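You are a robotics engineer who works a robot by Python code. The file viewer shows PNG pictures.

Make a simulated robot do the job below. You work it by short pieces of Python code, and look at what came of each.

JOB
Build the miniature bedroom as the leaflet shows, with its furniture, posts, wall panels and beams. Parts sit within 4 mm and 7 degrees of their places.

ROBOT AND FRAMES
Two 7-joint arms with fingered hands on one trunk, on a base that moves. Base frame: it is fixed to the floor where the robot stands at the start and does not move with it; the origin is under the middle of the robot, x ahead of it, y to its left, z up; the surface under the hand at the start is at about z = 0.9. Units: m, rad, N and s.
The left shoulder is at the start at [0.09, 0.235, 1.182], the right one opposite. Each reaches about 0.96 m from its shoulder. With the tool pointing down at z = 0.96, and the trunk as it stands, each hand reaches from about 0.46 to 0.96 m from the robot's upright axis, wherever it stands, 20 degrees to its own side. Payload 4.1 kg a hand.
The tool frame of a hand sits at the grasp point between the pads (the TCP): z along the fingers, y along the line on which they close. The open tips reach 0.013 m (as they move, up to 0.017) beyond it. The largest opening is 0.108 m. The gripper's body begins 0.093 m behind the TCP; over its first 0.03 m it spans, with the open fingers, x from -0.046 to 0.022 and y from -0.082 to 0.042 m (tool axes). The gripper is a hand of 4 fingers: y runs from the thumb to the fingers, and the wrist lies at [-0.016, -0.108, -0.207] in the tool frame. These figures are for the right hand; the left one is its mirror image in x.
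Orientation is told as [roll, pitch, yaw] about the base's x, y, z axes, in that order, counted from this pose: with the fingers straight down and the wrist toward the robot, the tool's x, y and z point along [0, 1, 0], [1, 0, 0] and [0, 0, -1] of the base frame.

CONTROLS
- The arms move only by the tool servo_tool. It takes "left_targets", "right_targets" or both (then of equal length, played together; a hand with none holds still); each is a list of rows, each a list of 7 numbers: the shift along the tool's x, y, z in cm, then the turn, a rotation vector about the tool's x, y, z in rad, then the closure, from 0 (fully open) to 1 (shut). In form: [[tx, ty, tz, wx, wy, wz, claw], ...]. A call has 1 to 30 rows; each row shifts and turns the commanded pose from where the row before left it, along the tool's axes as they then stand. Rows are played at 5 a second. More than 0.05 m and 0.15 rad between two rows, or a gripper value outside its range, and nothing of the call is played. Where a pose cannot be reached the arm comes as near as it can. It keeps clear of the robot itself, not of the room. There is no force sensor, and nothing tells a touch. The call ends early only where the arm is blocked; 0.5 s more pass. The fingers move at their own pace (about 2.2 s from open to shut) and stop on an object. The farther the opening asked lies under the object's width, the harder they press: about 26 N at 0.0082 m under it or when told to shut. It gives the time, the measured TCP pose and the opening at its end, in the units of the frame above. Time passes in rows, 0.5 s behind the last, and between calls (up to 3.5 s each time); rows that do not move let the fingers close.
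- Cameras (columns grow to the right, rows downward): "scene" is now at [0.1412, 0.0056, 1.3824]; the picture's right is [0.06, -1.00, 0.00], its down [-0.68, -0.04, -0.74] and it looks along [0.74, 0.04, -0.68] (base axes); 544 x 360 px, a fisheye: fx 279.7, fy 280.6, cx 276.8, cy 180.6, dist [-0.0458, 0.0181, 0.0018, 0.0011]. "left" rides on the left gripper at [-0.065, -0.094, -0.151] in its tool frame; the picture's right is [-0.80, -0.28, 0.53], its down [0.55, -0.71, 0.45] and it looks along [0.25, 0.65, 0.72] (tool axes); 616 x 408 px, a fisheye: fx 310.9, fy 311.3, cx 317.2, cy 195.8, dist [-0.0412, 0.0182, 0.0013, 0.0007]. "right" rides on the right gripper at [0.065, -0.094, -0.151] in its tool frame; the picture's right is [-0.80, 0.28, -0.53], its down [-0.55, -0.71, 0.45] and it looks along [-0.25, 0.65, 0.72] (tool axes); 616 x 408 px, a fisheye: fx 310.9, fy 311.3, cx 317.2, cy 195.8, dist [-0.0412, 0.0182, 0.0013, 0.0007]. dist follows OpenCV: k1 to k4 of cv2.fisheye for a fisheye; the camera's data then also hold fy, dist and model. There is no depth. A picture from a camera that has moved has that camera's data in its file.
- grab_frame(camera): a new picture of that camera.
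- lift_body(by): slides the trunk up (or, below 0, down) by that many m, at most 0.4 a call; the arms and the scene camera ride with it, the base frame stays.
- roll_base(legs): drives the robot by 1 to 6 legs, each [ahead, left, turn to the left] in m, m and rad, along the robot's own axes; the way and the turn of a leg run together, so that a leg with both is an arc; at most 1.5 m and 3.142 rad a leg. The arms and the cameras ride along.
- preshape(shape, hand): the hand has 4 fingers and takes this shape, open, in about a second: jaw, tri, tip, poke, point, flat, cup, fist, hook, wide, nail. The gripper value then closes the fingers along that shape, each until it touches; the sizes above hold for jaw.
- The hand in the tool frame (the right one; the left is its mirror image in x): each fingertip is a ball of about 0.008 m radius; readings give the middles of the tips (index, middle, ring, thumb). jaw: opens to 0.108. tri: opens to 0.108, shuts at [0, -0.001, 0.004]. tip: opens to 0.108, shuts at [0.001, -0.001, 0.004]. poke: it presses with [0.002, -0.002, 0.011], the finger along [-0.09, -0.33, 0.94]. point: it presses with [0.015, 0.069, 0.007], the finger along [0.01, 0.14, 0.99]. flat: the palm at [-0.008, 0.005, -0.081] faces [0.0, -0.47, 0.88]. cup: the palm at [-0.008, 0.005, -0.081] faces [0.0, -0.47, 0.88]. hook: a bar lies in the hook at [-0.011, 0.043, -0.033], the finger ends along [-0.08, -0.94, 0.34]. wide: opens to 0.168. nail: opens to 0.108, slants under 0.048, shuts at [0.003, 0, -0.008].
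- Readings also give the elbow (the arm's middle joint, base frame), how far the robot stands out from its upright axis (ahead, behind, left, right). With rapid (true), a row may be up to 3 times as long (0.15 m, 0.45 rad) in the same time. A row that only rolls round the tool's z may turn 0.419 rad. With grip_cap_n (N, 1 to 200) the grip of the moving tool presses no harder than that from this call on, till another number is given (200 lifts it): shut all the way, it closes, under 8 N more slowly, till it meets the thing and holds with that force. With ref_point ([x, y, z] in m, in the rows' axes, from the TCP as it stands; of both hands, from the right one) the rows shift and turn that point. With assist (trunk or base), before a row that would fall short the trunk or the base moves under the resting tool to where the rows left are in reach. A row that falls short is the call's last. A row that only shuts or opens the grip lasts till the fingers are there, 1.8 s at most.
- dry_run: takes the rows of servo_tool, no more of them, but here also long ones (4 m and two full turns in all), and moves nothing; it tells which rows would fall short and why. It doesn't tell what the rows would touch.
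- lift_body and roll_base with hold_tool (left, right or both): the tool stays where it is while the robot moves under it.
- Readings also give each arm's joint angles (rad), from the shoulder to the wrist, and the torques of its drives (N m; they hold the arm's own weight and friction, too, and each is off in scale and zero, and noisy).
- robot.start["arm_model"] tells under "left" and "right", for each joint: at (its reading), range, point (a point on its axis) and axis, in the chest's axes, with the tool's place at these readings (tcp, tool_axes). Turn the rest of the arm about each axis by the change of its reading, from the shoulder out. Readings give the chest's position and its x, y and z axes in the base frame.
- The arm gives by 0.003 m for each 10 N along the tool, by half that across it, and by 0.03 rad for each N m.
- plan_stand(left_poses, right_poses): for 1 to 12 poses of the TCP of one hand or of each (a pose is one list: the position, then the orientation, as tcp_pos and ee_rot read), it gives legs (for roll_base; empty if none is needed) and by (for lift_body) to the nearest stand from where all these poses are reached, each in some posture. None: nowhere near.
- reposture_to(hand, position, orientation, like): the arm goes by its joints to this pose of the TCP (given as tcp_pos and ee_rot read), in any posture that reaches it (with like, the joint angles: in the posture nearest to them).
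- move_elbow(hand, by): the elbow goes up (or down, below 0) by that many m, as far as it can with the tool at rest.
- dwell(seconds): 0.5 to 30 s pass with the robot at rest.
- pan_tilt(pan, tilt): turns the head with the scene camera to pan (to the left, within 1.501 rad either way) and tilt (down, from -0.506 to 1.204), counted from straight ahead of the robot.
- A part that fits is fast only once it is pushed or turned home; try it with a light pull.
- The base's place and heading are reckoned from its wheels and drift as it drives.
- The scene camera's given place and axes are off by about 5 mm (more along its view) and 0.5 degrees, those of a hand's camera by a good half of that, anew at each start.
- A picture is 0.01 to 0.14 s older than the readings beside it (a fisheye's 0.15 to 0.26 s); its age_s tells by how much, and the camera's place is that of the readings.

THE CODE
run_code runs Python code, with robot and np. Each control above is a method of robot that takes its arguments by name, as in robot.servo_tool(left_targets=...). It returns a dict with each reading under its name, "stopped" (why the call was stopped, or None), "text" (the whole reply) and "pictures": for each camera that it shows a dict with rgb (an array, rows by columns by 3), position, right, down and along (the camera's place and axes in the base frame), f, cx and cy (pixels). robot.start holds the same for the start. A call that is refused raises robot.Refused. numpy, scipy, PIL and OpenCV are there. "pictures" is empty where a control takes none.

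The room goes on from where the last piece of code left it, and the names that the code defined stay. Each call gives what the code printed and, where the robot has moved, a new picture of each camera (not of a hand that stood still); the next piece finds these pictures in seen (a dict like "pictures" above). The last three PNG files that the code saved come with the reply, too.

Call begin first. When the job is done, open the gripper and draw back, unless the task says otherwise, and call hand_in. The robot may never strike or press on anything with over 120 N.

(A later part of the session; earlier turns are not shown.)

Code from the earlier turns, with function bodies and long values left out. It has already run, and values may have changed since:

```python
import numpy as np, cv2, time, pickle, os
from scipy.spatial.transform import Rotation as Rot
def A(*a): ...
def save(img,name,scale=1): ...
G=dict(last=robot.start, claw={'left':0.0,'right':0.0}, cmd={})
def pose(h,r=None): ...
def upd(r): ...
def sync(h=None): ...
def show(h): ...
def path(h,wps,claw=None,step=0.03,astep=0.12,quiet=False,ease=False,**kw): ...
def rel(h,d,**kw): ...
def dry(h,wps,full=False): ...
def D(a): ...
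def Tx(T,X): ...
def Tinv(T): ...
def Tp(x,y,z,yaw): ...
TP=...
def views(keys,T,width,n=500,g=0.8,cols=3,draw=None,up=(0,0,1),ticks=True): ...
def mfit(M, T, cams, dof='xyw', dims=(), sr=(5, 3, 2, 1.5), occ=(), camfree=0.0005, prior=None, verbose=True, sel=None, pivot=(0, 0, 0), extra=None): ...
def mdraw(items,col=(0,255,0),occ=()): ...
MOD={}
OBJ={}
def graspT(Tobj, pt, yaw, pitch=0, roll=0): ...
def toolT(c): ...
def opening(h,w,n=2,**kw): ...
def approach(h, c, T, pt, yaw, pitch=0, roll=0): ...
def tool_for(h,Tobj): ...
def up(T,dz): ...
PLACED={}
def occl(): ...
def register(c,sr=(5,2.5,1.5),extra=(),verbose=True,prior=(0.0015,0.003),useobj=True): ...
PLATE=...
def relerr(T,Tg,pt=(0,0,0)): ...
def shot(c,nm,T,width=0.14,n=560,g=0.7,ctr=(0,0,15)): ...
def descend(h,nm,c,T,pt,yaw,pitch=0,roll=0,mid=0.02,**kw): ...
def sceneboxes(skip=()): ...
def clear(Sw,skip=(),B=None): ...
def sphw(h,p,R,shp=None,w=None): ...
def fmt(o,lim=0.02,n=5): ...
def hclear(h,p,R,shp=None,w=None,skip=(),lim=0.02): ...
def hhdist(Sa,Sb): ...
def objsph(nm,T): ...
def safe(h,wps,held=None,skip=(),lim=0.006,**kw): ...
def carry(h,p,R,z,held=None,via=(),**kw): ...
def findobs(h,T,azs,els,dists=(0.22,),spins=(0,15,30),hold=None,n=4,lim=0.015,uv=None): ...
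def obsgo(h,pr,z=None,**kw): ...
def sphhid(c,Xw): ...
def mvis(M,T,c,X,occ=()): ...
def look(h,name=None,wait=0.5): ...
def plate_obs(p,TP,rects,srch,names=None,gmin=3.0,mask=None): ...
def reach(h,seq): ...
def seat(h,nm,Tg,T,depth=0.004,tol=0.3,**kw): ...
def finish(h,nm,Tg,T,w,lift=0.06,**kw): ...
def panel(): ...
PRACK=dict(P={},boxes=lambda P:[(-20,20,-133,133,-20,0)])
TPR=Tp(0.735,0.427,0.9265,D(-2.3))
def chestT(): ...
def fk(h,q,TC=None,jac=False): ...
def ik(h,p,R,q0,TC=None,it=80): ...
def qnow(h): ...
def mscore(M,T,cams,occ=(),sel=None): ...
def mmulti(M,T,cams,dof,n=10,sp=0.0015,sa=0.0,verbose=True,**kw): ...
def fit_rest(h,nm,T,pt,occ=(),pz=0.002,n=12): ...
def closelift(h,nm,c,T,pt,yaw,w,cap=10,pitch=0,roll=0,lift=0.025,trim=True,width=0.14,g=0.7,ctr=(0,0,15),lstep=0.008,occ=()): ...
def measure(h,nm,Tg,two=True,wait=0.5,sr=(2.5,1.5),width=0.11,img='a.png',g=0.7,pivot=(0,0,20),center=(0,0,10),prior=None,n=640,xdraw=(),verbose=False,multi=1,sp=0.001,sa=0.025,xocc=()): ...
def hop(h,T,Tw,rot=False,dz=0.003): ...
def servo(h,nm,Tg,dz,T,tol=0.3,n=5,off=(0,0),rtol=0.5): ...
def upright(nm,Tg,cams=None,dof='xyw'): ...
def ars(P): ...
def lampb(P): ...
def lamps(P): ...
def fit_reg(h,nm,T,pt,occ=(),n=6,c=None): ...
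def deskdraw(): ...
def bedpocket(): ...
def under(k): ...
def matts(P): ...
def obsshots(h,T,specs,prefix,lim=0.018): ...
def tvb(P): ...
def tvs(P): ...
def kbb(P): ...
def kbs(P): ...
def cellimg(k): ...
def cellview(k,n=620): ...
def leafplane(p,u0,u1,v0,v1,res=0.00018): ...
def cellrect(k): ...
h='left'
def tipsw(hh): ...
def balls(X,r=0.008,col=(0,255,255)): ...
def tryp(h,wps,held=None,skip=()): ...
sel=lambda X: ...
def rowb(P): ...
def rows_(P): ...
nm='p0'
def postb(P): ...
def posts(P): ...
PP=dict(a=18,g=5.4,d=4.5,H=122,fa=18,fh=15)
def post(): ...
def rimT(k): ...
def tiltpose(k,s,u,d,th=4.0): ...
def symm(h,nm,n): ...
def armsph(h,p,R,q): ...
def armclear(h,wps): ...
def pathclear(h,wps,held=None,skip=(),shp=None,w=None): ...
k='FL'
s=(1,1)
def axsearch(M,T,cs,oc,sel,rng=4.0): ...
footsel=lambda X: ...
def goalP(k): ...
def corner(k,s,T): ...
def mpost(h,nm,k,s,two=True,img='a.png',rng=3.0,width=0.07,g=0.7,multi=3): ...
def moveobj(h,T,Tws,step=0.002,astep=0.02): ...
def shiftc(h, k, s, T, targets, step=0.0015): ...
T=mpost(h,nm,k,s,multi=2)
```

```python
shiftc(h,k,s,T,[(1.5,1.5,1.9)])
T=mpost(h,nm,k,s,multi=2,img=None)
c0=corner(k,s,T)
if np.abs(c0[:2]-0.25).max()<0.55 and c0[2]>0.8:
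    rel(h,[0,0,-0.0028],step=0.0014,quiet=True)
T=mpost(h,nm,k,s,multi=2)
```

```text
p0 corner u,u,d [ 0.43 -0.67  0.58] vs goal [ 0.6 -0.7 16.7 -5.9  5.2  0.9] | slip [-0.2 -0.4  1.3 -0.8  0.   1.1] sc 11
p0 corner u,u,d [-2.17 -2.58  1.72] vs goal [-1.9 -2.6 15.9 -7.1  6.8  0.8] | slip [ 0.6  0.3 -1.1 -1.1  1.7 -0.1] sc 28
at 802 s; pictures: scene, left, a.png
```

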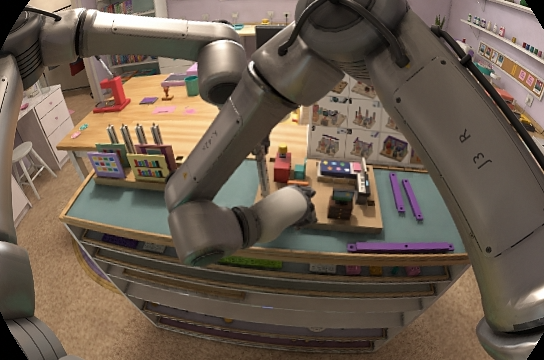

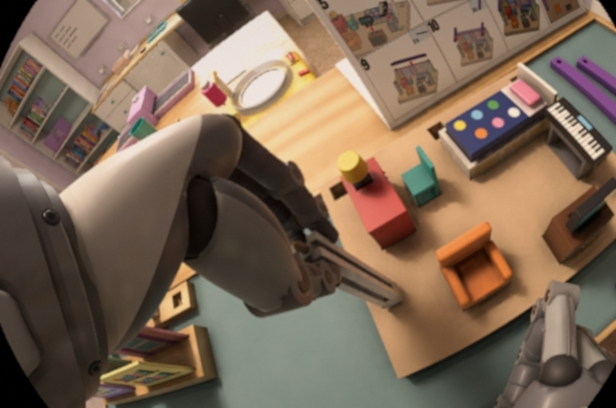

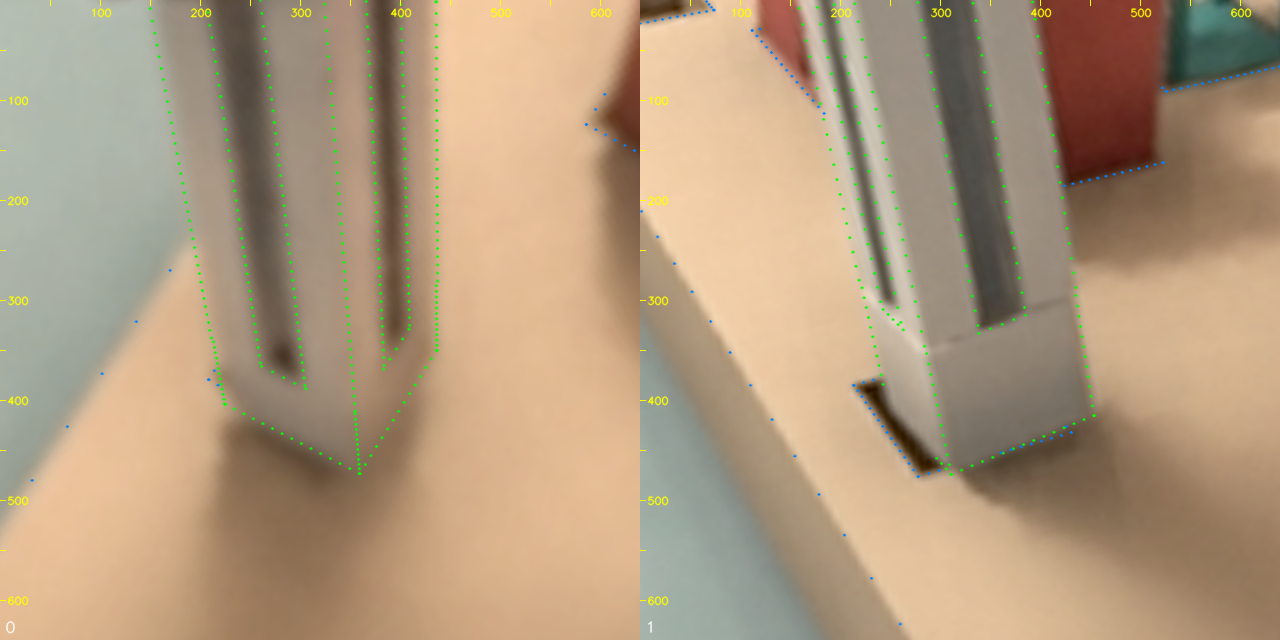

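```python
c0=corner(k,s,T)
shiftc(h,k,s,T,[c0+[0.7,0.7,-0.8]])
T=mpost(h,nm,k,s,multi=8)
```

```text
p0 corner u,u,d [ 0.31 -0.16  2.23] vs goal [ 0.3  0.  15.1 -6.2  5.5 -0.7] | slip [-0.2 -0.1 -0.5  0.9 -1.3 -1.5] sc 23
at 804 s; pictures: scene, a.png
```

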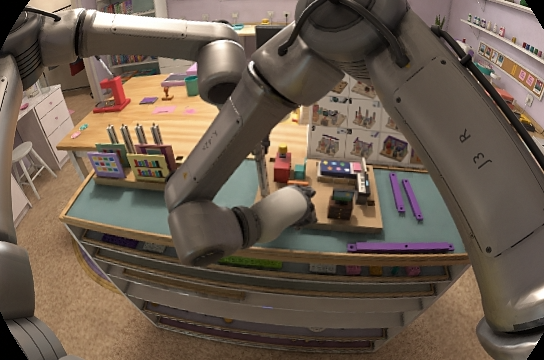

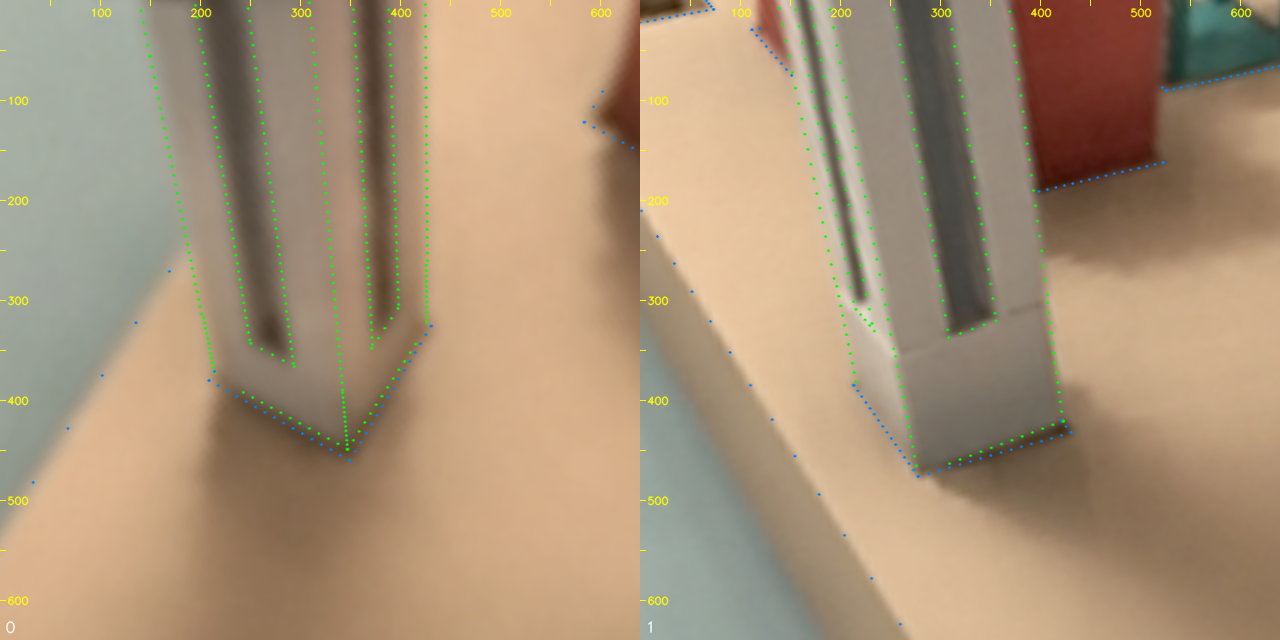

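```python
moveobj(h,T,[tiltpose(k,s,0.4,3.8,4.0),tiltpose(k,s,0.2,4.8,1.5),tiltpose(k,s,-0.2,6.5,0)],step=0.002,astep=0.015)
T=mpost(h,nm,k,s,multi=8)
```

```text
p0 corner u,u,d [ 0.2  -0.05  4.13] vs goal [ 0.1  0.  12.4 -3.1  3.3 -0.5] | slip [-0.1 -0.2 -0.2 -0.7  0.7 -0.7] sc 15
at 807 s; pictures: scene, left, a.png
```

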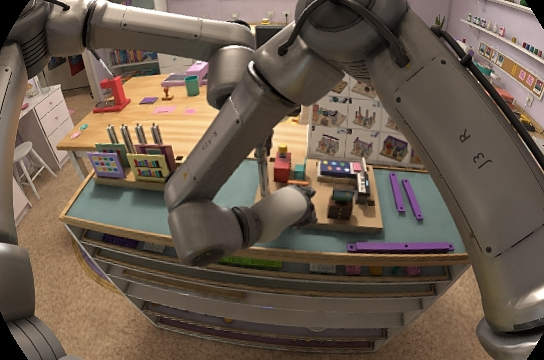

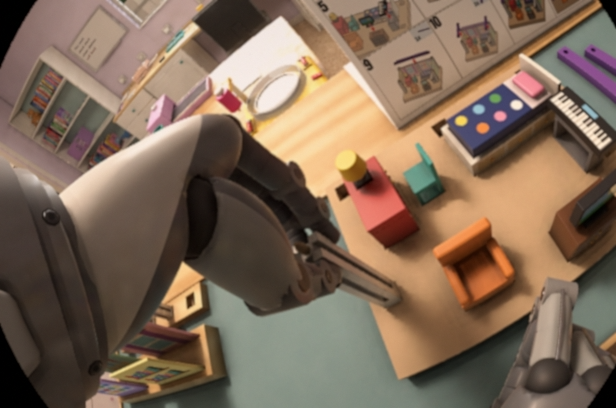

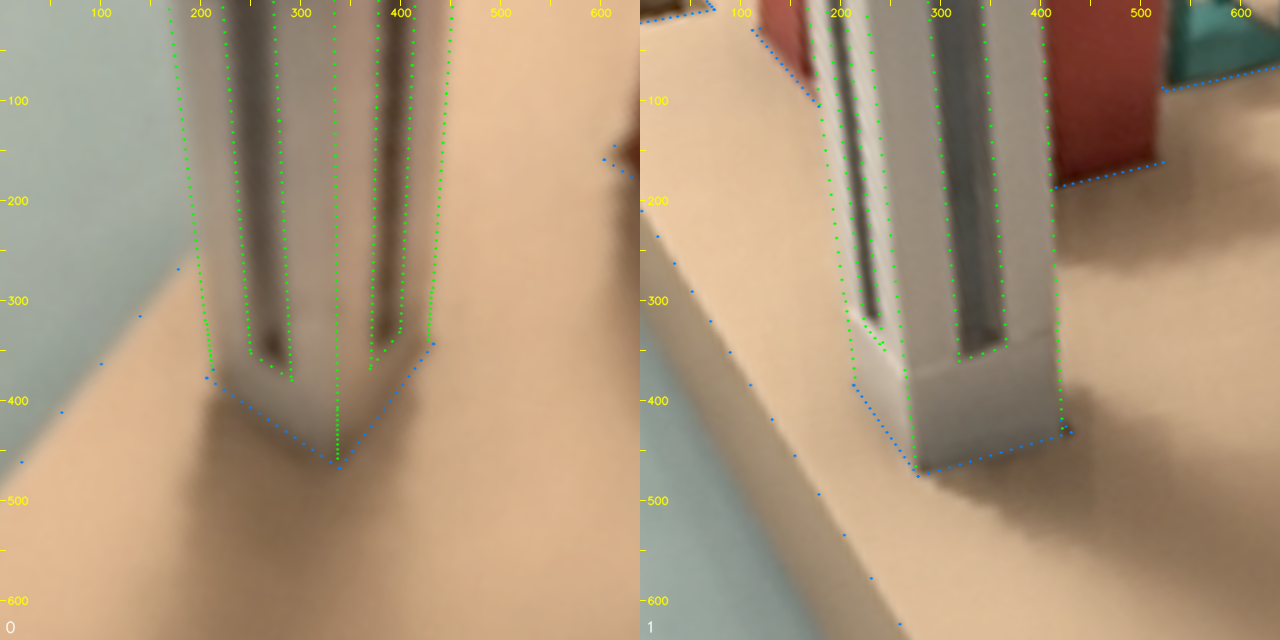

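```python
show(h); print(G['last']['text'])
```

```text
left pos [0.6068 0.0624 1.0361] rpy(deg) [-0.5  0.7 -2.6] w 0.0119 | err mm [5.3 7.4 3. ] deg [-2.4  2.8 -0.2]
time_s: 807.0
left_tcp_pos: [0.6068, 0.0624, 1.0361]
left_ee_rot: [-0.009, 0.012, -0.045]
left_gripper_width: 0.0119
left_shape: tri
left_fingertips: [[-0.01, 0.012, 0.0036], [0.0095, 0.0126, 0.0043], [0.0273, -0.0047, -0.0714], [-0.0001, -0.0131, 0.0018]]
left_joint angles: [2.053, 0.876, -1.862, 1.824, -1.751, 0.976, -1.712]
left_joint torques: [23.51, 4.21, 7.82, -4.1, 0.02, -0.05, 0.05]
left_elbow: [0.3933, 0.3616, 1.3926]
right_tcp_pos: [0.4963, -0.028, 0.9664]
right_ee_rot: [0.145, -0.568, -1.048]
right_gripper_width: 0.0002
right_shape: fist
right_fingertips: [[0.0077, 0.0087, -0.0183], [-0.0108, -0.0077, -0.0623], [-0.0276, -0.0095, -0.0671], [0.0101, 0.0225, -0.0342]]
right_joint angles: [2.164, 0.077, -2.033, 1.749, -1.553, 1.798, -0.206]
right_joint torques: [16.88, 13.4, 3.29, -3.58, -0.02, 1.1, 0.25]
right_elbow: [0.4017, -0.067, 1.35]
trunk travel left (down, up): [-0.675, 0.265]
robot x, y, heading: [-0.0012, 0.0018, 0.003]
stands out: [0.665, 0.289, 0.44, 0.315]
chest position: [0.0048, 0.0016, 1.1675]
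chest axes: [[1.0, 0.0, -0.0042], [0.0, 1.0, -0.0012], [0.0042, 0.0012, 1.0]]
head pan, tilt: [0.056, 0.738]
at 807 s; pictures: none, as the robot has not moved
```

```python
goal=G['cmd'][h]; G['cmd'][h]=pose(h)
print(dry(h,[goal]))
print(G.get('text'))
```

```text
left hand would fall short: row 1 (row 1: the arm would meet the other arm; short by 0.01 m and 0.07 rad; the last pose is in reach with the trunk moved by -0.1 m; with assist the robot looks for a place from which the rows are in reach)
left fingertips at the last pose, as now bent (base frame): [[0.613, 0.045, 1.028], [0.613, 0.064, 1.029], [0.594, 0.08, 1.104], [0.588, 0.056, 1.029]]
time_s: 806.5
left_tcp_pos: [0.6068, 0.0624, 1.0361]
left_ee_rot: [-0.009, 0.012, -0.045]
left_gripper_width: 0.0119
left_shape: tri
left_fingertips: [[-0.01, 0.012, 0.0036], [0.0095, 0.0126, 0.0043], [0.0273, -0.0047, -0.0714], [-0.0001, -0.0131, 0.0018]]
left_joint angles: [2.053, 0.876, -1.862, 1.824, -1.751, 0.976, -1.712]
left_joint torques: [23.55, 4.22, 7.95, -3.95, -0.01, -0.06, 0.02]
left_elbow: [0.3933, 0.3616, 1.3926]
right_tcp_pos: [0.4963, -0.028, 0.9664]
right_ee_rot: [0.145, -0.568, -1.048]
right_gripper_width: 0.0002
right_shape: fist
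right_fingertips: [[0.008, 0.0101, -0.0189], [-0.0112, -0.0072, -0.061], [-0.0276, -0.0095, -0.0671], [0.0101, 0.0225, -0.0342]]
right_joint angles: [2.164, 0.077, -2.033, 1.749, -1.553, 1.798, -0.206]
right_joint torques: [17.19, 13.61, 3.28, -3.45, 0.01, 1.08, 0.27]
right_elbow: [0.4017, -0.067, 1.35]
left joints allow a turn about the tool's z of: [0.698, 0.0]
trunk travel left (down, up): [-0.675, 0.265]
robot x, y, heading: [-0.0012, 0.0018, 0.003]
stands out: [0.665, 0.289, 0.44, 0.315]
chest position: [0.0048, 0.0016, 1.1675]
chest axes: [[1.0, 0.0, -0.0042], [0.0, 1.0, -0.0012], [0.0042, 0.0012, 1.0]]
head pan, tilt: [0.056, 0.738]
at 807 s; pictures: scene
```

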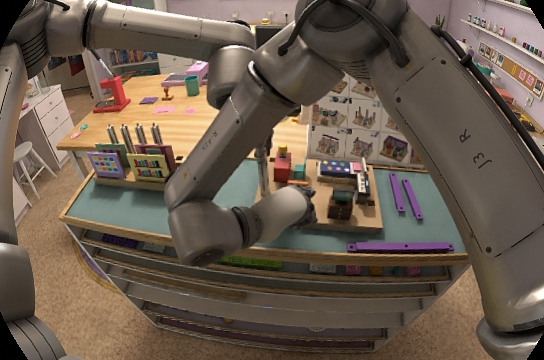

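```python
_path=path
def path(h,wps,**kw):
    r=_path(h,wps,**kw)
    sh=[k for k in r if 'short' in k]
    if sh: print('SHORT:',[(k,r[k]) for k in sh]); sync(h); raise RuntimeError('short')
    p,R=pose(h); c=G['cmd'][h]; e=np.linalg.norm(p-c[0]); a=np.linalg.norm(Rot.from_matrix(R@c[1].T).as_rotvec())
    if e>0.007 or a>0.025: print('LARGE ERROR',e,a,[k for k in r if k not in robot.start])
    return r
safe('right',[(G['cmd']['right'][0]+[-0.04,-0.015,0.0],None)],lim=0.01,step=0.015)
print(G['last']['right_elbow'])
print(dry(h,[goal,(goal[0]-[0,0,0.012],None)]))
T=mpost(h,nm,k,s,multi=3)
```

```text
right clear {}
right pos [ 0.4564 -0.042   0.968 ] rpy(deg) [  8.3 -32.5 -59.9] w 0.0002 | err mm [-2.9 -0.5  2.7] deg [ 0.4 -0.2  0. ]
[0.3952, -0.0588, 1.3589]
every row is in reach
left fingertips at the last pose, as now bent (base frame): [[0.613, 0.045, 1.016], [0.613, 0.064, 1.017], [0.594, 0.08, 1.091], [0.588, 0.056, 1.017]]
p0 corner u,u,d [0.19 0.17 4.34] vs goal [ 0.3  0.1 12.1 -3.   3.2  0.4] | slip [-0.1  0.1 -0.1  0.1 -0.1  0.9] sc 11
at 809 s; pictures: scene, right, a.png
```

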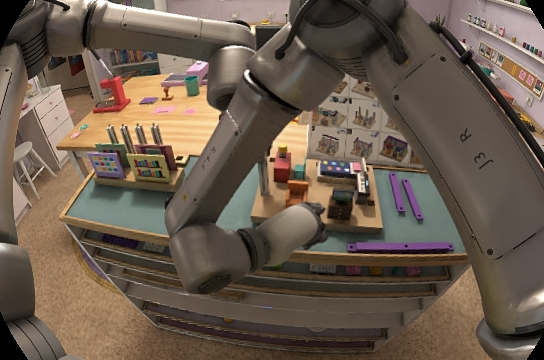

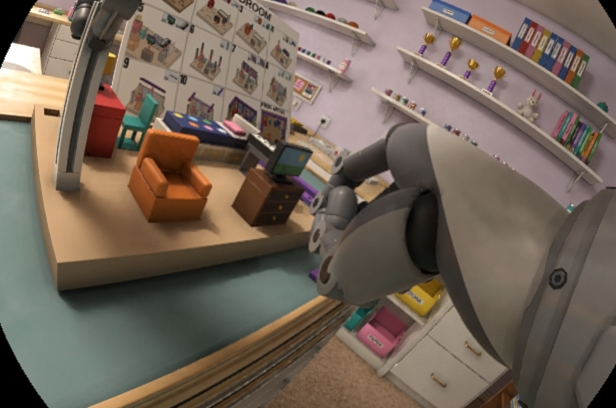

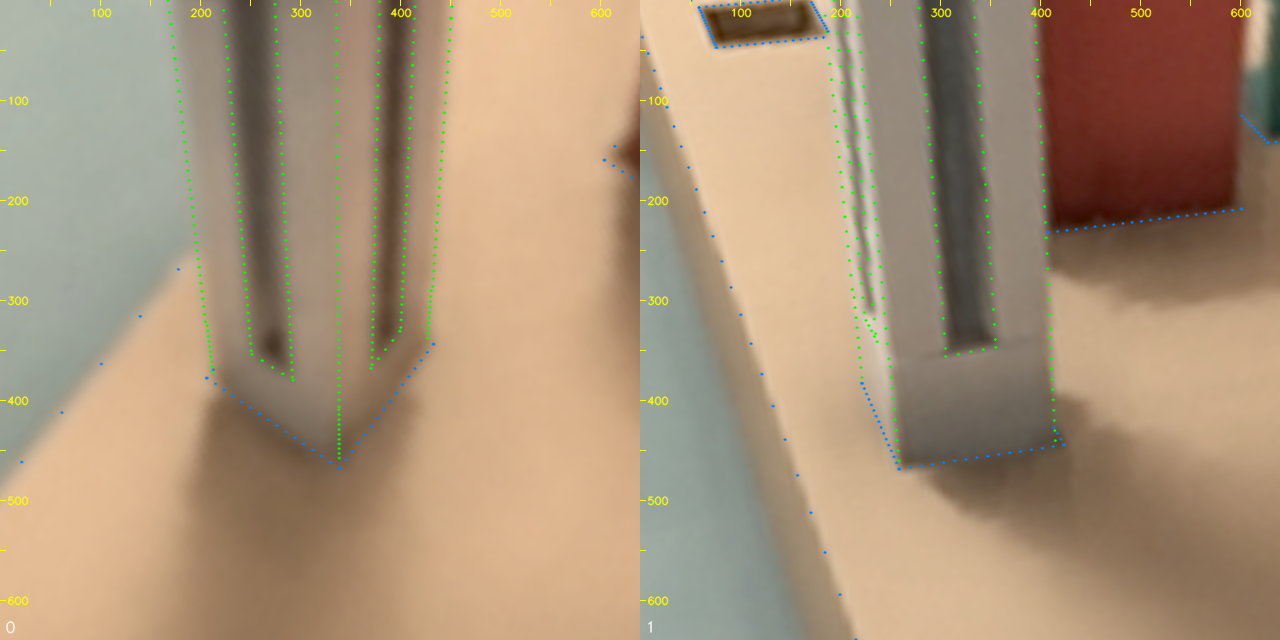

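```python
moveobj(h,T,[tiltpose(k,s,0.0,4.8,1.5),tiltpose(k,s,0,6.0,0)],step=0.002,astep=0.015)
T=mpost(h,nm,k,s,multi=3,img=None)
moveobj(h,T,[tiltpose(k,s,0,7.5,0),tiltpose(k,s,0,12.5,0)],step=0.002,astep=0.015)
T=mpost(h,nm,k,s,multi=3)
```

```text
p0 corner u,u,d [0.07 0.3  5.15] vs goal [ 0.1  0.3 10.5 -0.6  0.1  0. ] | slip [-0.  -0.   0.3 -0.  -0.6 -0.1] sc 11
p0 corner u,u,d [ 0.27 -0.12  9.22] vs goal [ 0.2 -0.1  6.3  0.   0.1 -0.4] | slip [ 0.1 -0.4 -0.   0.2  0.2 -0.4] sc 11
at 814 s; pictures: scene, left, a.png
```

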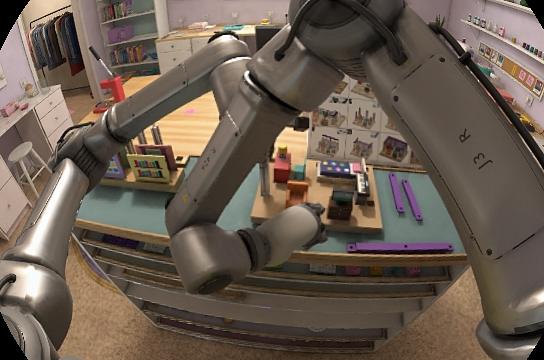

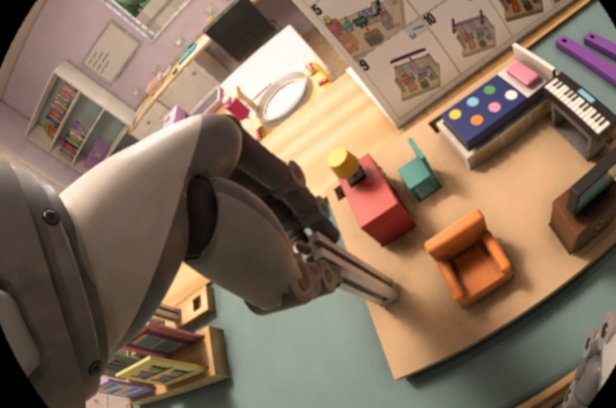

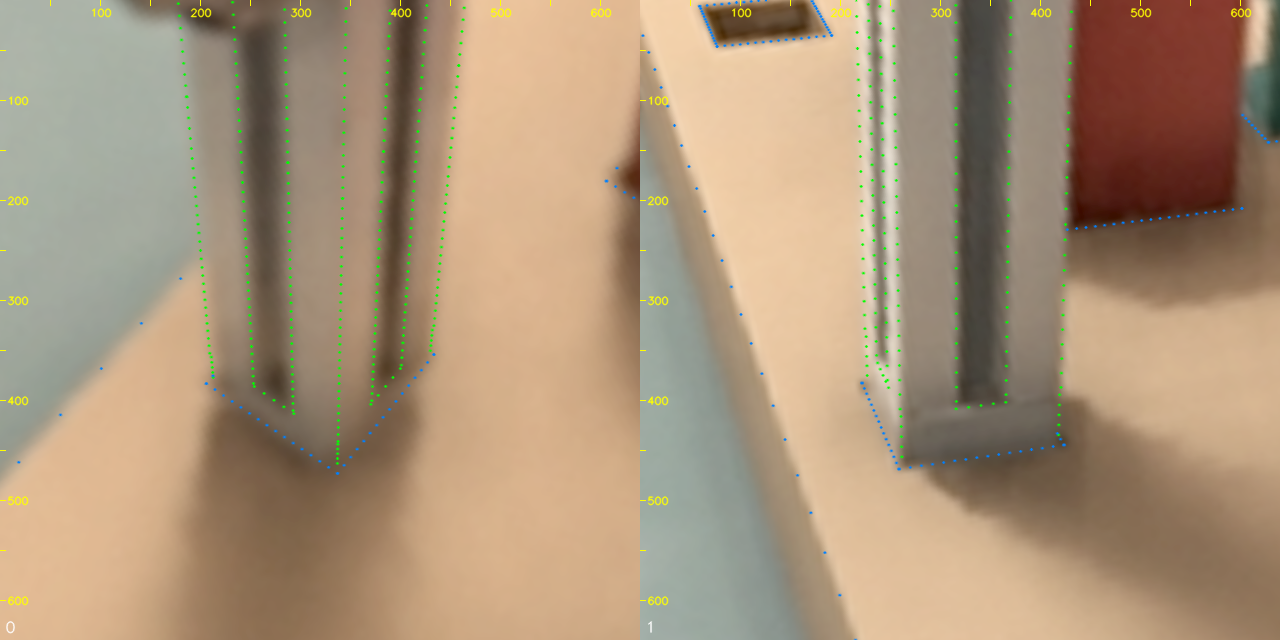

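```python
show(h); print(qnow(h),G['last']['left_elbow'],G['last']['left_joint torques'])
for dz in (0.004,0.003):
    rel(h,[0,0,-dz],step=0.002); T=mpost(h,nm,k,s,multi=2); print(G['last']['left_joint torques'],G['last']['left_fingertips'])
```

```text
left pos [0.6009 0.0565 1.029 ] rpy(deg) [ 2.3 -2.3 -2.8] w 0.0116 | err mm [1.1 0.7 2.4] deg [-0.6  0.4  0.2]
[ 1.267  0.709 -0.78   1.908 -2.281  1.782 -2.037] [0.4412, 0.385, 1.1417] [24.38, 5.45, 9.16, 1.01, -0.15, -0.29, 0.06]
left pos [0.6001 0.0571 1.0254] rpy(deg) [ 2.4 -2.2 -2.9] w 0.0116 | err mm [0.3 1.3 2.8] deg [-0.5  0.5  0.2]
p0 corner u,u,d [ 0.4  -0.17 13.86] vs goal [ 0.3 -0.1  1.6 -0.  -0.1 -0.4] | slip [ 0.2  0.1 -1.2 -0.1 -0.1 -0. ] sc 8
[24.59, 4.68, 9.15, 0.31, -0.11, -0.21, 0.05] [[-0.01, 0.012, 0.0036], [0.0095, 0.0126, 0.0043], [0.0273, -0.0047, -0.0714], [0.0001, -0.0132, 0.0032]]
left pos [0.6004 0.0571 1.023 ] rpy(deg) [ 2.3 -2.3 -2.8] w 0.0117 | err mm [0.6 1.3 3.4] deg [-0.6  0.4  0.2]
p0 corner u,u,d [ 0.29 -0.13 15.91] vs goal [ 0.2 -0.1 -0.4  0.1 -0.1 -0.4] | slip [ 0.  -0.   0.6  0.1  0.1  0.1] sc 7
[23.64, 4.91, 8.15, 0.12, -0.02, -0.15, 0.03] [[-0.01, 0.012, 0.0036], [0.0095, 0.0126, 0.0043], [0.0273, -0.0047, -0.0714], [-0.0001, -0.0135, 0.0016]]
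at 817 s; pictures: scene, left, a.png
```

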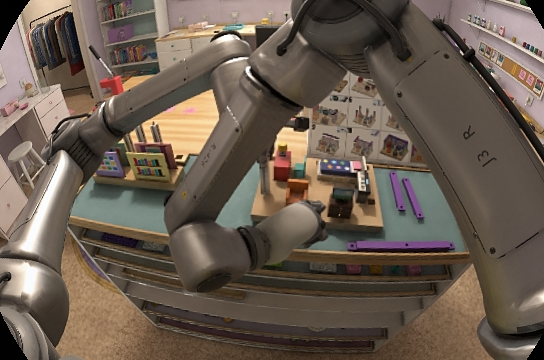

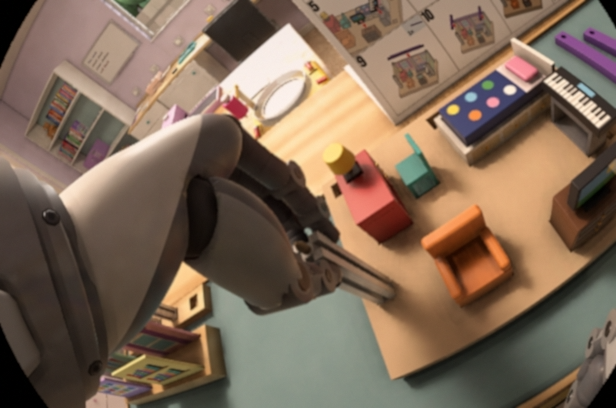

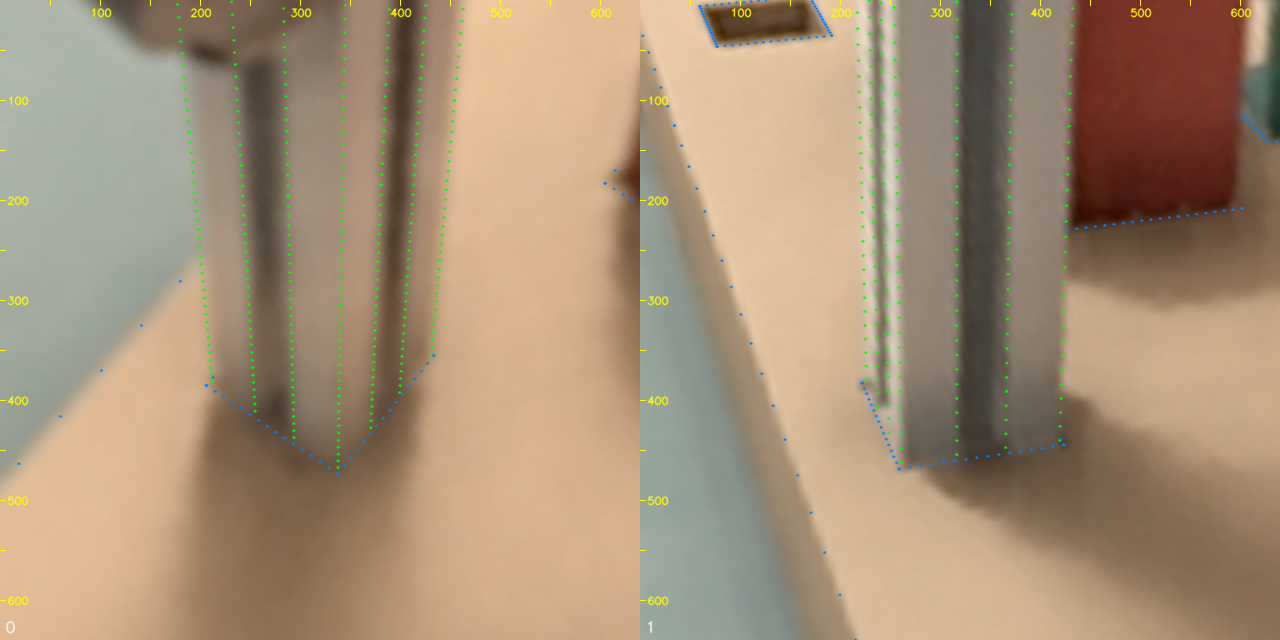

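```python
rel(h,[0,0,-0.0025],step=0.0015); T=mpost(h,nm,k,s,multi=2,img=None); print(G['last']['left_joint torques'],G['last']['left_fingertips'])
rel(h,[0,0,0.001],step=0.0015,quiet=True)
opening(h,0.034,2); rel(h,[0,0,0.05],step=0.012,quiet=True)
def vpost(nm,k,T0=None,hs=('right','left'),img='a.png'):
    M=MOD[nm]; PLACED.pop(nm,None); T=goalP(k) if T0 is None else T0
    cs=[register(look(o,wait=0.5 if i==0 else 0),extra=[(M,T)],verbose=False) for i,o in enumerate(hs)]
    oc=occl()+[(PLATE,TP)]; kw=dict(camfree=0.0005,prior=[0.001]*2+[0.002]+[0.02]*3,occ=oc,pivot=(0,0,10))
    T=mfit(M,T,cs,'xyzuvw',sr=(2.5,1.5),verbose=False,**kw)
    d,sc=axsearch(M,T,G['fitcams'],oc,lambda X:(X[:,2]>PP['H']-0.01),4)
    T=mfit(M,T@Tp(0,0,d*0.001,0),cs,'xyzuvw',sr=(1.5,1.2),verbose=False,**kw)
    print(nm,k,'final',np.round(relerr(T,goalP(k)),2),'top',np.round(relerr(T,goalP(k),(0,0,121))[:3],2),'sc',int(sc.max()))
    PLACED[nm]=T; FILLED[k]=nm
    if img: save(views(cs,Tx(T,A(0,0,0.07)),0.14,n=640,cols=2,g=0.7,draw=mdraw([(M,T)],occ=oc)),img)
    return T
FILLED={}
_plate_obs2=plate_obs
def plate_obs(p,TP,rects,srch,names=None,gmin=3.0,mask=None):
    names=[n for n in (names if names is not None else rects) if n not in FILLED]
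    return _plate_obs2(p,TP,rects,srch,names,gmin,mask)
T=vpost(nm,k)
```

```text
left pos [0.601  0.0567 1.0227] rpy(deg) [ 2.3 -2.5 -2.8] w 0.0127 | err mm [1.2 0.9 5.6] deg [-0.6  0.2  0.3]
p0 corner u,u,d [ 0.29 -0.15 15.92] vs goal [ 0.2 -0.1 -0.5  0.1 -0.4 -0.4] | slip [-0.  -0.   0.5  0.  -0.3 -0.1] sc 7
[20.56, 4.21, 6.39, 0.19, 0.32, 0.06, -0.03] [[-0.01, 0.012, 0.0036], [0.0102, 0.012, 0.004], [0.0273, -0.0047, -0.0714], [0.0002, -0.0132, 0.0027]]
p0 FL final [ 0.21 -0.04 -0.47  0.03 -0.26  0.16] top [-0.35 -0.1  -0.47] sc 32
at 823 s; pictures: scene, left, a.png
```

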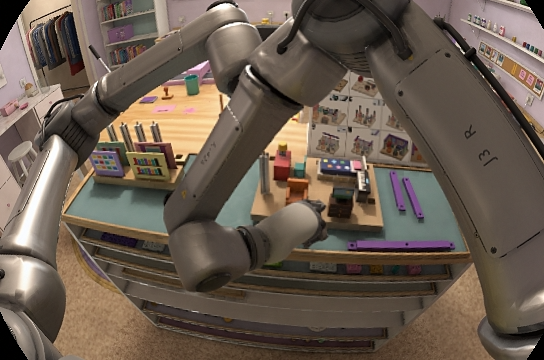

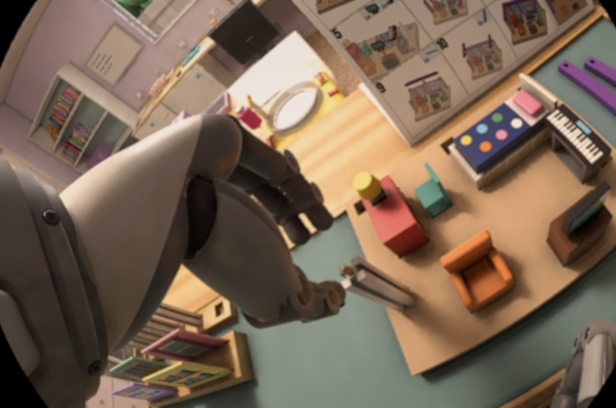

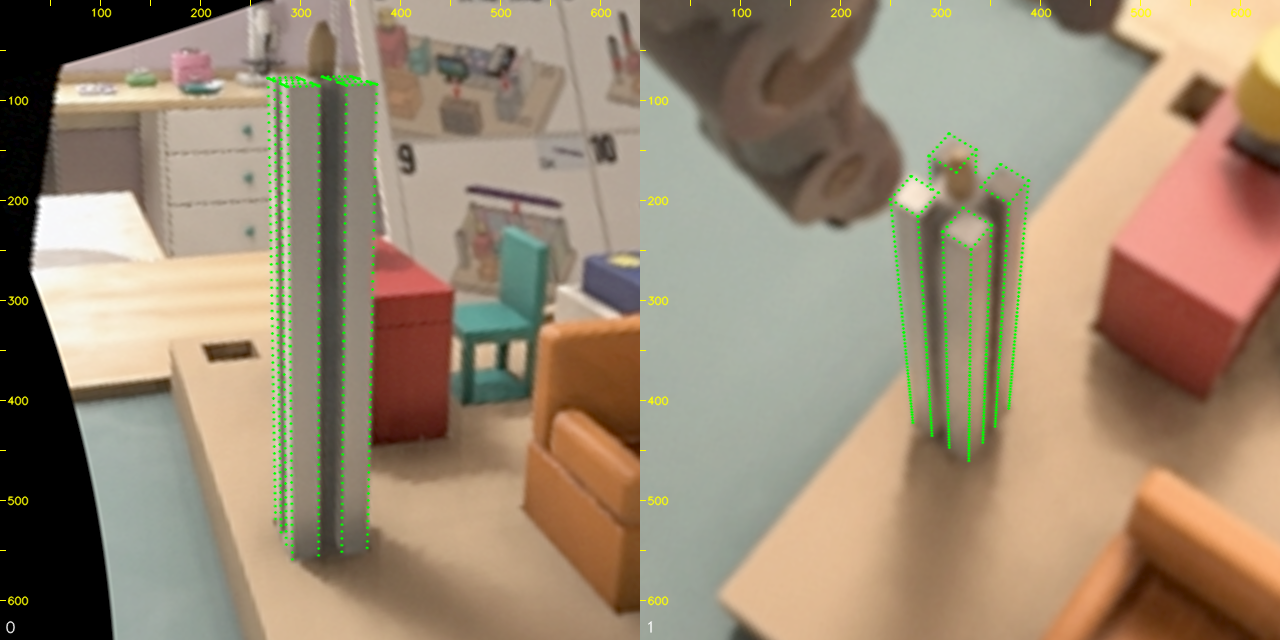

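```python
def goalP(k): return up(rimT(k),-0.016)
def pickpost_hover(nm,via=()):
    pt=(0.3,-0.7,105); p,R=graspT(OBJ[nm],pt,0)
    if abs(G['last']['left_gripper_width']-0.034)>0.003: opening('left',0.034)
    carry('left',p+[0,0,0.04],R,1.10,via=via)
    oc=[(MOD[k],OBJ[k]) for k in('pink','yel','purp','green')]+[(PRACK,TPR)]
    c,T=fit_rest('left',nm,OBJ[nm],pt,occ=oc,n=6)
    if np.abs(T[:3,3]-OBJ[nm][:3,3]).max()>0.005: save(shot(c,nm,T,0.1,n=700,g=1.0,ctr=(0,0,95)),'a.png'); raise RuntimeError('far fit')
    c,T=descend('left',nm,c,T,pt,0,mid=0.025,occ=oc,n=6)
    return c,T,pt,oc
nm='p1'
c,T,pt,oc=pickpost_hover(nm)
save(shot(c,nm,T,0.1,n=700,g=0.8,ctr=(0,0,95)),'a.png'); print(qnow(h),G['last']['left_elbow'])
```

```text
left clear {'p1': 17.1}
left pos [0.7302 0.3741 1.0569] rpy(deg) [-0.8  0.7 -2.5] w 0.0349 | err mm [-0.5  1.4 -2.3] deg [-0.8  0.7 -0.1]
multi [342, 341, 341, 341, 199, 136] [730.2 373.3 910.5] [ 0.   0.  -2.1]
  grasp point in tool [-2.1  0.7 36.9]
multi [302, 302, 302, 301, 176, 174] [730.6 372.6 910.4] [ 0.  0. -2.]
  grasp point in tool [ 1.7 -1.3  0.6]
  tips in obj [[25.8, -12.6, 104.8], [27.4, 6.8, 105.5], [-6.3, 24.8, 169.2], [-22.7, -0.6, 106.3]]
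[ 1.11   1.199 -0.778  1.37  -1.878  1.19  -2.782] [0.3276, 0.5356, 1.1684]
at 830 s; pictures: scene, left, a.png
```

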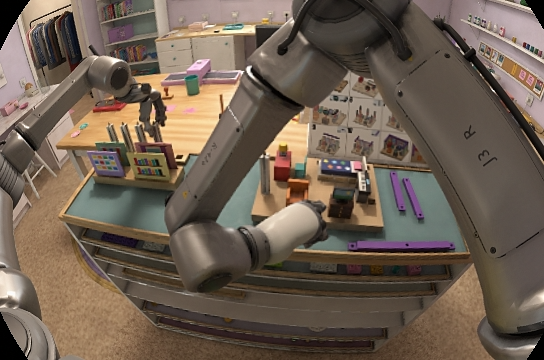

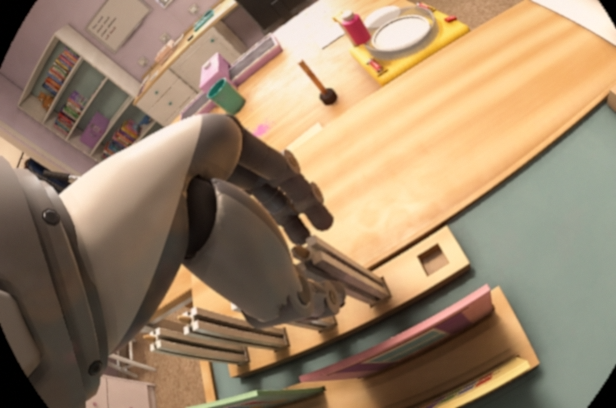

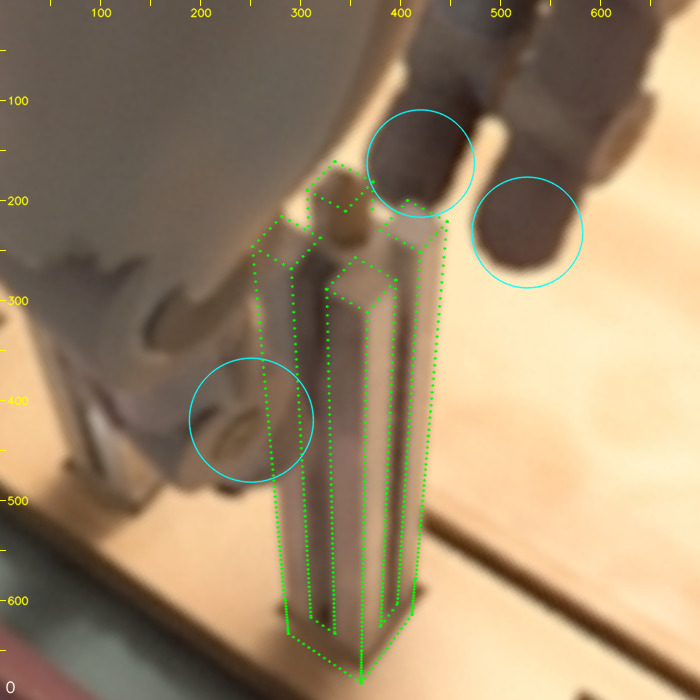

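```python
def pickpost_close(nm,c,T,pt,oc,cap=10):
    h='left'
    for i in range(3):
        e=Tx(Tinv(toolT(c))@T,np.array(pt)*0.001)*1000-[0,0,3.7]
        if abs(e[0])<0.7 and abs(e[1])<1.0 and abs(e[2])<1.5: break
        p,R=approach(h,c,T,pt,0); path(h,[(p+[0,0,0.003],R),(p,R)],step=0.003,quiet=True); c,T=fit_rest(h,nm,T,pt,occ=oc,n=3)
    closelift(h,nm,c,T,pt,0,0.018,cap=cap,lift=0.03,trim=False,width=0.11,ctr=(0,0,75),g=0.8,occ=oc,lstep=0.006)
pickpost_close(nm,c,T,pt,oc)
k='BL'; s=(1,1)
p,R=tool_for(h,tiltpose(k,s,-2.0,-10,5.5))
tryp(h,[(G['cmd'][h][0]+[0,0,0.03],None),(A(0.74,0.28,1.09),None),(A(p[0]+0.0,p[1]+0.04,1.09),R),(p+[0,0,0.02],R),(p,R),tool_for(h,goalP(k))],nm)
```

```text
multi [326, 326, 142] [730.  373.  912.1] [ 0.   0.  -2.1]
  grasp point in tool [-1.3  0.7 -0.7]
multi [320, 319, 133] [730.6 374.3 911. ] [ 0.   0.  -1.9]
  grasp point in tool [ 0.2  0.2 -0.1]
  width 0.0098
multi [260, 259, 259, 258, 258, 251, 250, 165] [729.5 375.3 911. ] [ 0.7 -0.5 -3.3]
  tips in obj [[13.5, -8.1, 104.2], [14.5, 9.3, 104.0], [-2.5, 27.8, 178.5], [-11.1, -0.7, 105.6]]
multi [281, 280, 280, 279, 78, 66] [726.3 377.1 941.1] [ 1.4  0.8 -4.1]
  slip [-2.4  1.2 -0.1  0.7  1.2 -0.7] width 0.0101
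{'held-plate': -8.0, 'held-mat': 8.0, 'held-desk': 9.3, 'held-lamp': 17.2, 'lamp': 18.5} 7 every row is in reach
at 838 s; pictures: scene, left, b.png
```

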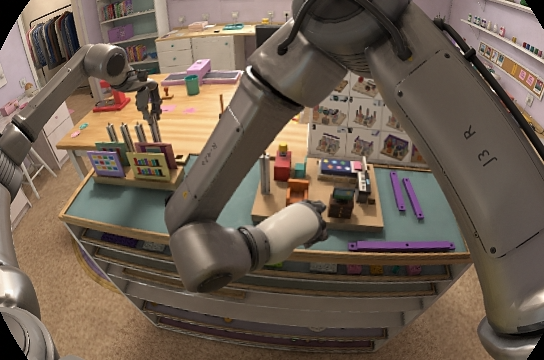

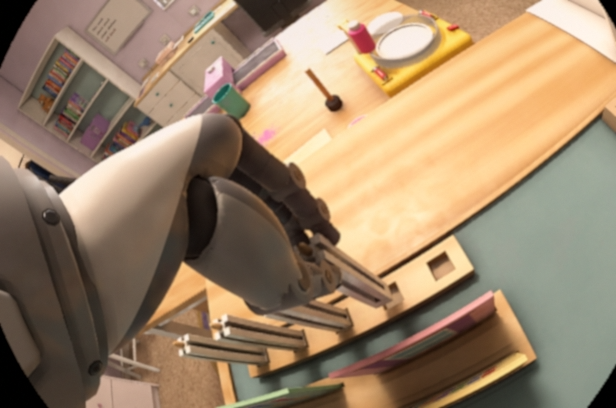

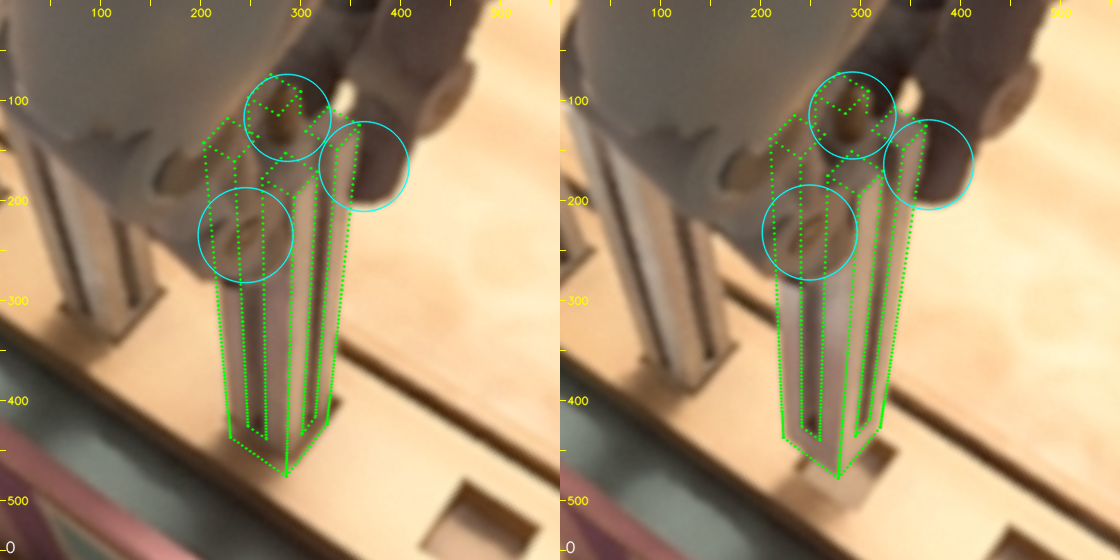

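```python
safe(h,[(G['cmd'][h][0]+[0,0,0.03],None,0.015),(A(0.74,0.28,1.09),None),(A(p[0]+0.0,p[1]+0.04,1.09),R),(p+[0,0,0.02],R),(p,R,0.01)],held=nm,step=0.025,astep=0.1)
print(qnow(h),G['last']['left_elbow'])
T=mpost(h,nm,k,s,multi=8,width=0.1)
```

```text
left clear {'held-desk': 9.3, 'held-plate': 10.0, 'held-lamp': 17.7}
left pos [0.7325 0.0548 1.0512] rpy(deg) [-7.4  5.6 -2.2] w 0.0102 | err mm [-0.1  0.8 -0.6] deg [-0.6  0.6  0.3]
[ 1.429  0.695 -0.906  1.292 -1.998  1.419 -2.306] [0.4541, 0.3622, 1.1899]
p1 corner u,u,d [ -2.05  -4.82 -12.88] vs goal [-2.  -4.7 30.7 -7.   4.9 -0. ] | slip [-1.1 -0.7  1.6 -0.7 -1.  -0.3] sc 29
at 843 s; pictures: scene, left, a.png
```

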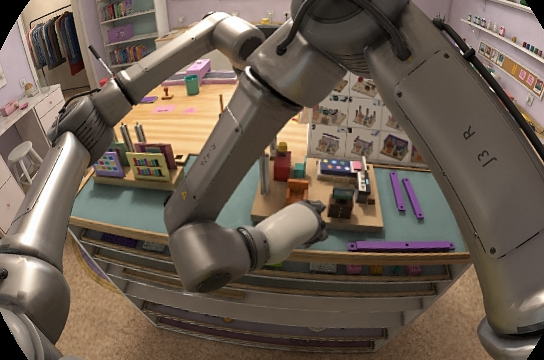

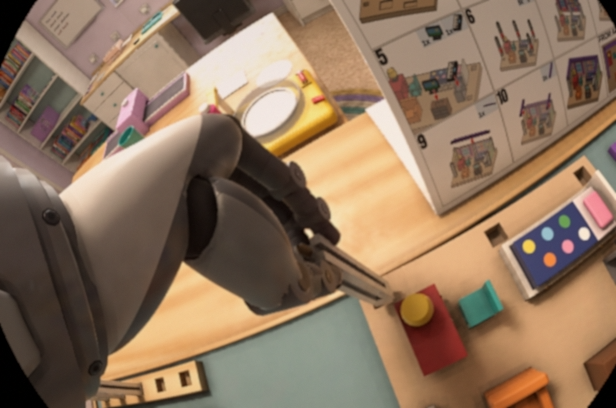

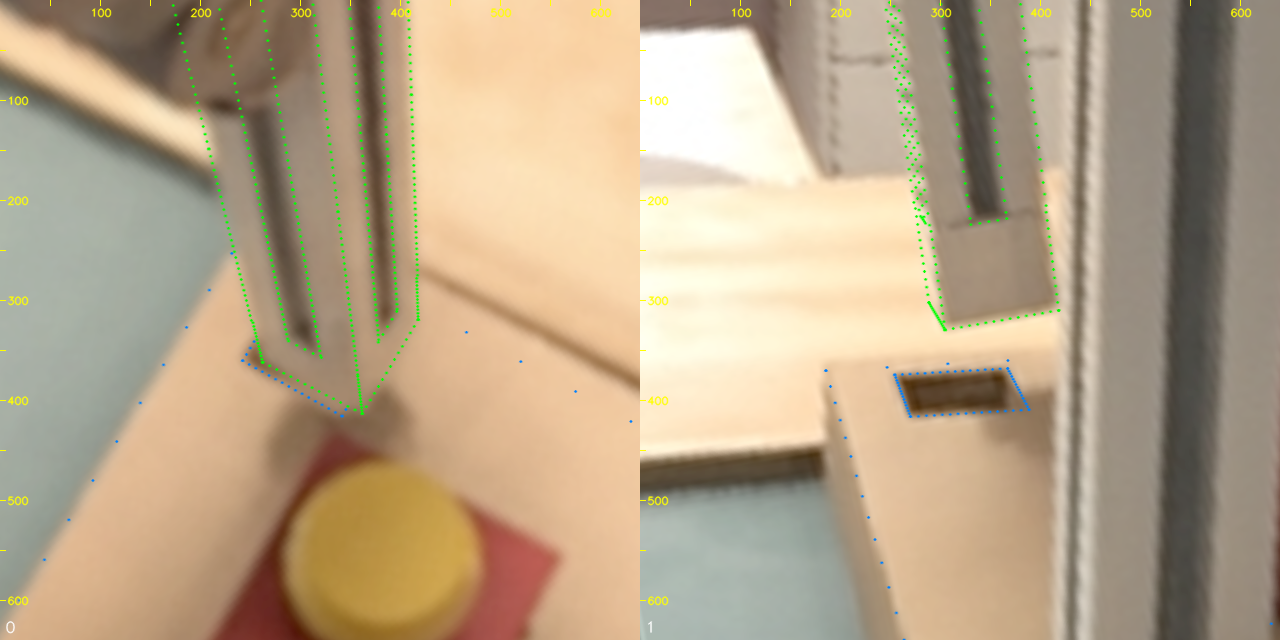

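```python
def enter(h,nm,k,s,T,th=6.0,two=True):
    mp=lambda m=4:mpost(h,nm,k,s,two=two,multi=m,rng=2.0)
    moveobj(h,T,[tiltpose(k,s,-1.8,-6,th),tiltpose(k,s,-1.8,-2.5,th)],step=0.003); T=mp()
    for att in range(3):
        shiftc(h,k,s,T,[(-1.8,-1.8,-1.0),(-1.8,-1.8,1.0)]); T=mp(); c=corner(k,s,T)
        if c[:2].max()>0.3:
            shiftc(h,k,s,T,[c+[0,0,-2.5],(-2,-2,-2.5)]); T=mp(); continue
        if c[2]<0.55:
            shiftc(h,k,s,T,[(c[0]+0.5,c[1]+0.5,c[2]-1.0),(min(c[0],-1.0),min(c[1],-1.0),1.1)]); T=mp(); c=corner(k,s,T)
        shiftc(h,k,s,T,[(1.9,1.9,min(1.2,c[2]+0.25))]); T=mp(8); c=corner(k,s,T)
        for j in range(3):
            if c[:2].min()>-0.4: break
            shiftc(h,k,s,T,[c+[0.9*(c[0]<-0.4)+0.3,0.9*(c[1]<-0.4)+0.3,-0.6 if c[2]>1.1 else 0]]); T=mp(8); c=corner(k,s,T)
        if c[:2].min()>-0.45 and c[:2].max()<0.85 and c[2]>0.5: print('corner at the walls'); return T,True
        shiftc(h,k,s,T,[c+[0,0,-2.5],(-2,-2,-2.5)]); T=mp(8)
    return T,False
T,ok=enter(h,nm,k,s,T)
```

```text
p1 corner u,u,d [-1.17 -0.71 -3.71] vs goal [-1.1 -0.6 21.5 -5.7  5.8  0. ] | slip [ 0.1 -0.  -0.   0.1 -0.4 -0.1] sc 28
p1 corner u,u,d [-1.74 -2.29  1.09] vs goal [-1.6 -2.2 16.7 -5.8  5.8  0.3] | slip [ 0.1  0.1 -0.1 -0.2  0.1  0.2] sc 31
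p1 corner u,u,d [-0.04  0.53  1.74] vs goal [ 0.1  0.6 16.3 -6.5  6.6  0.4] | slip [ 0.1 -0.1  0.1 -0.6  0.7  0.1] sc 26
corner at the walls
at 848 s; pictures: scene, left, a.png
```

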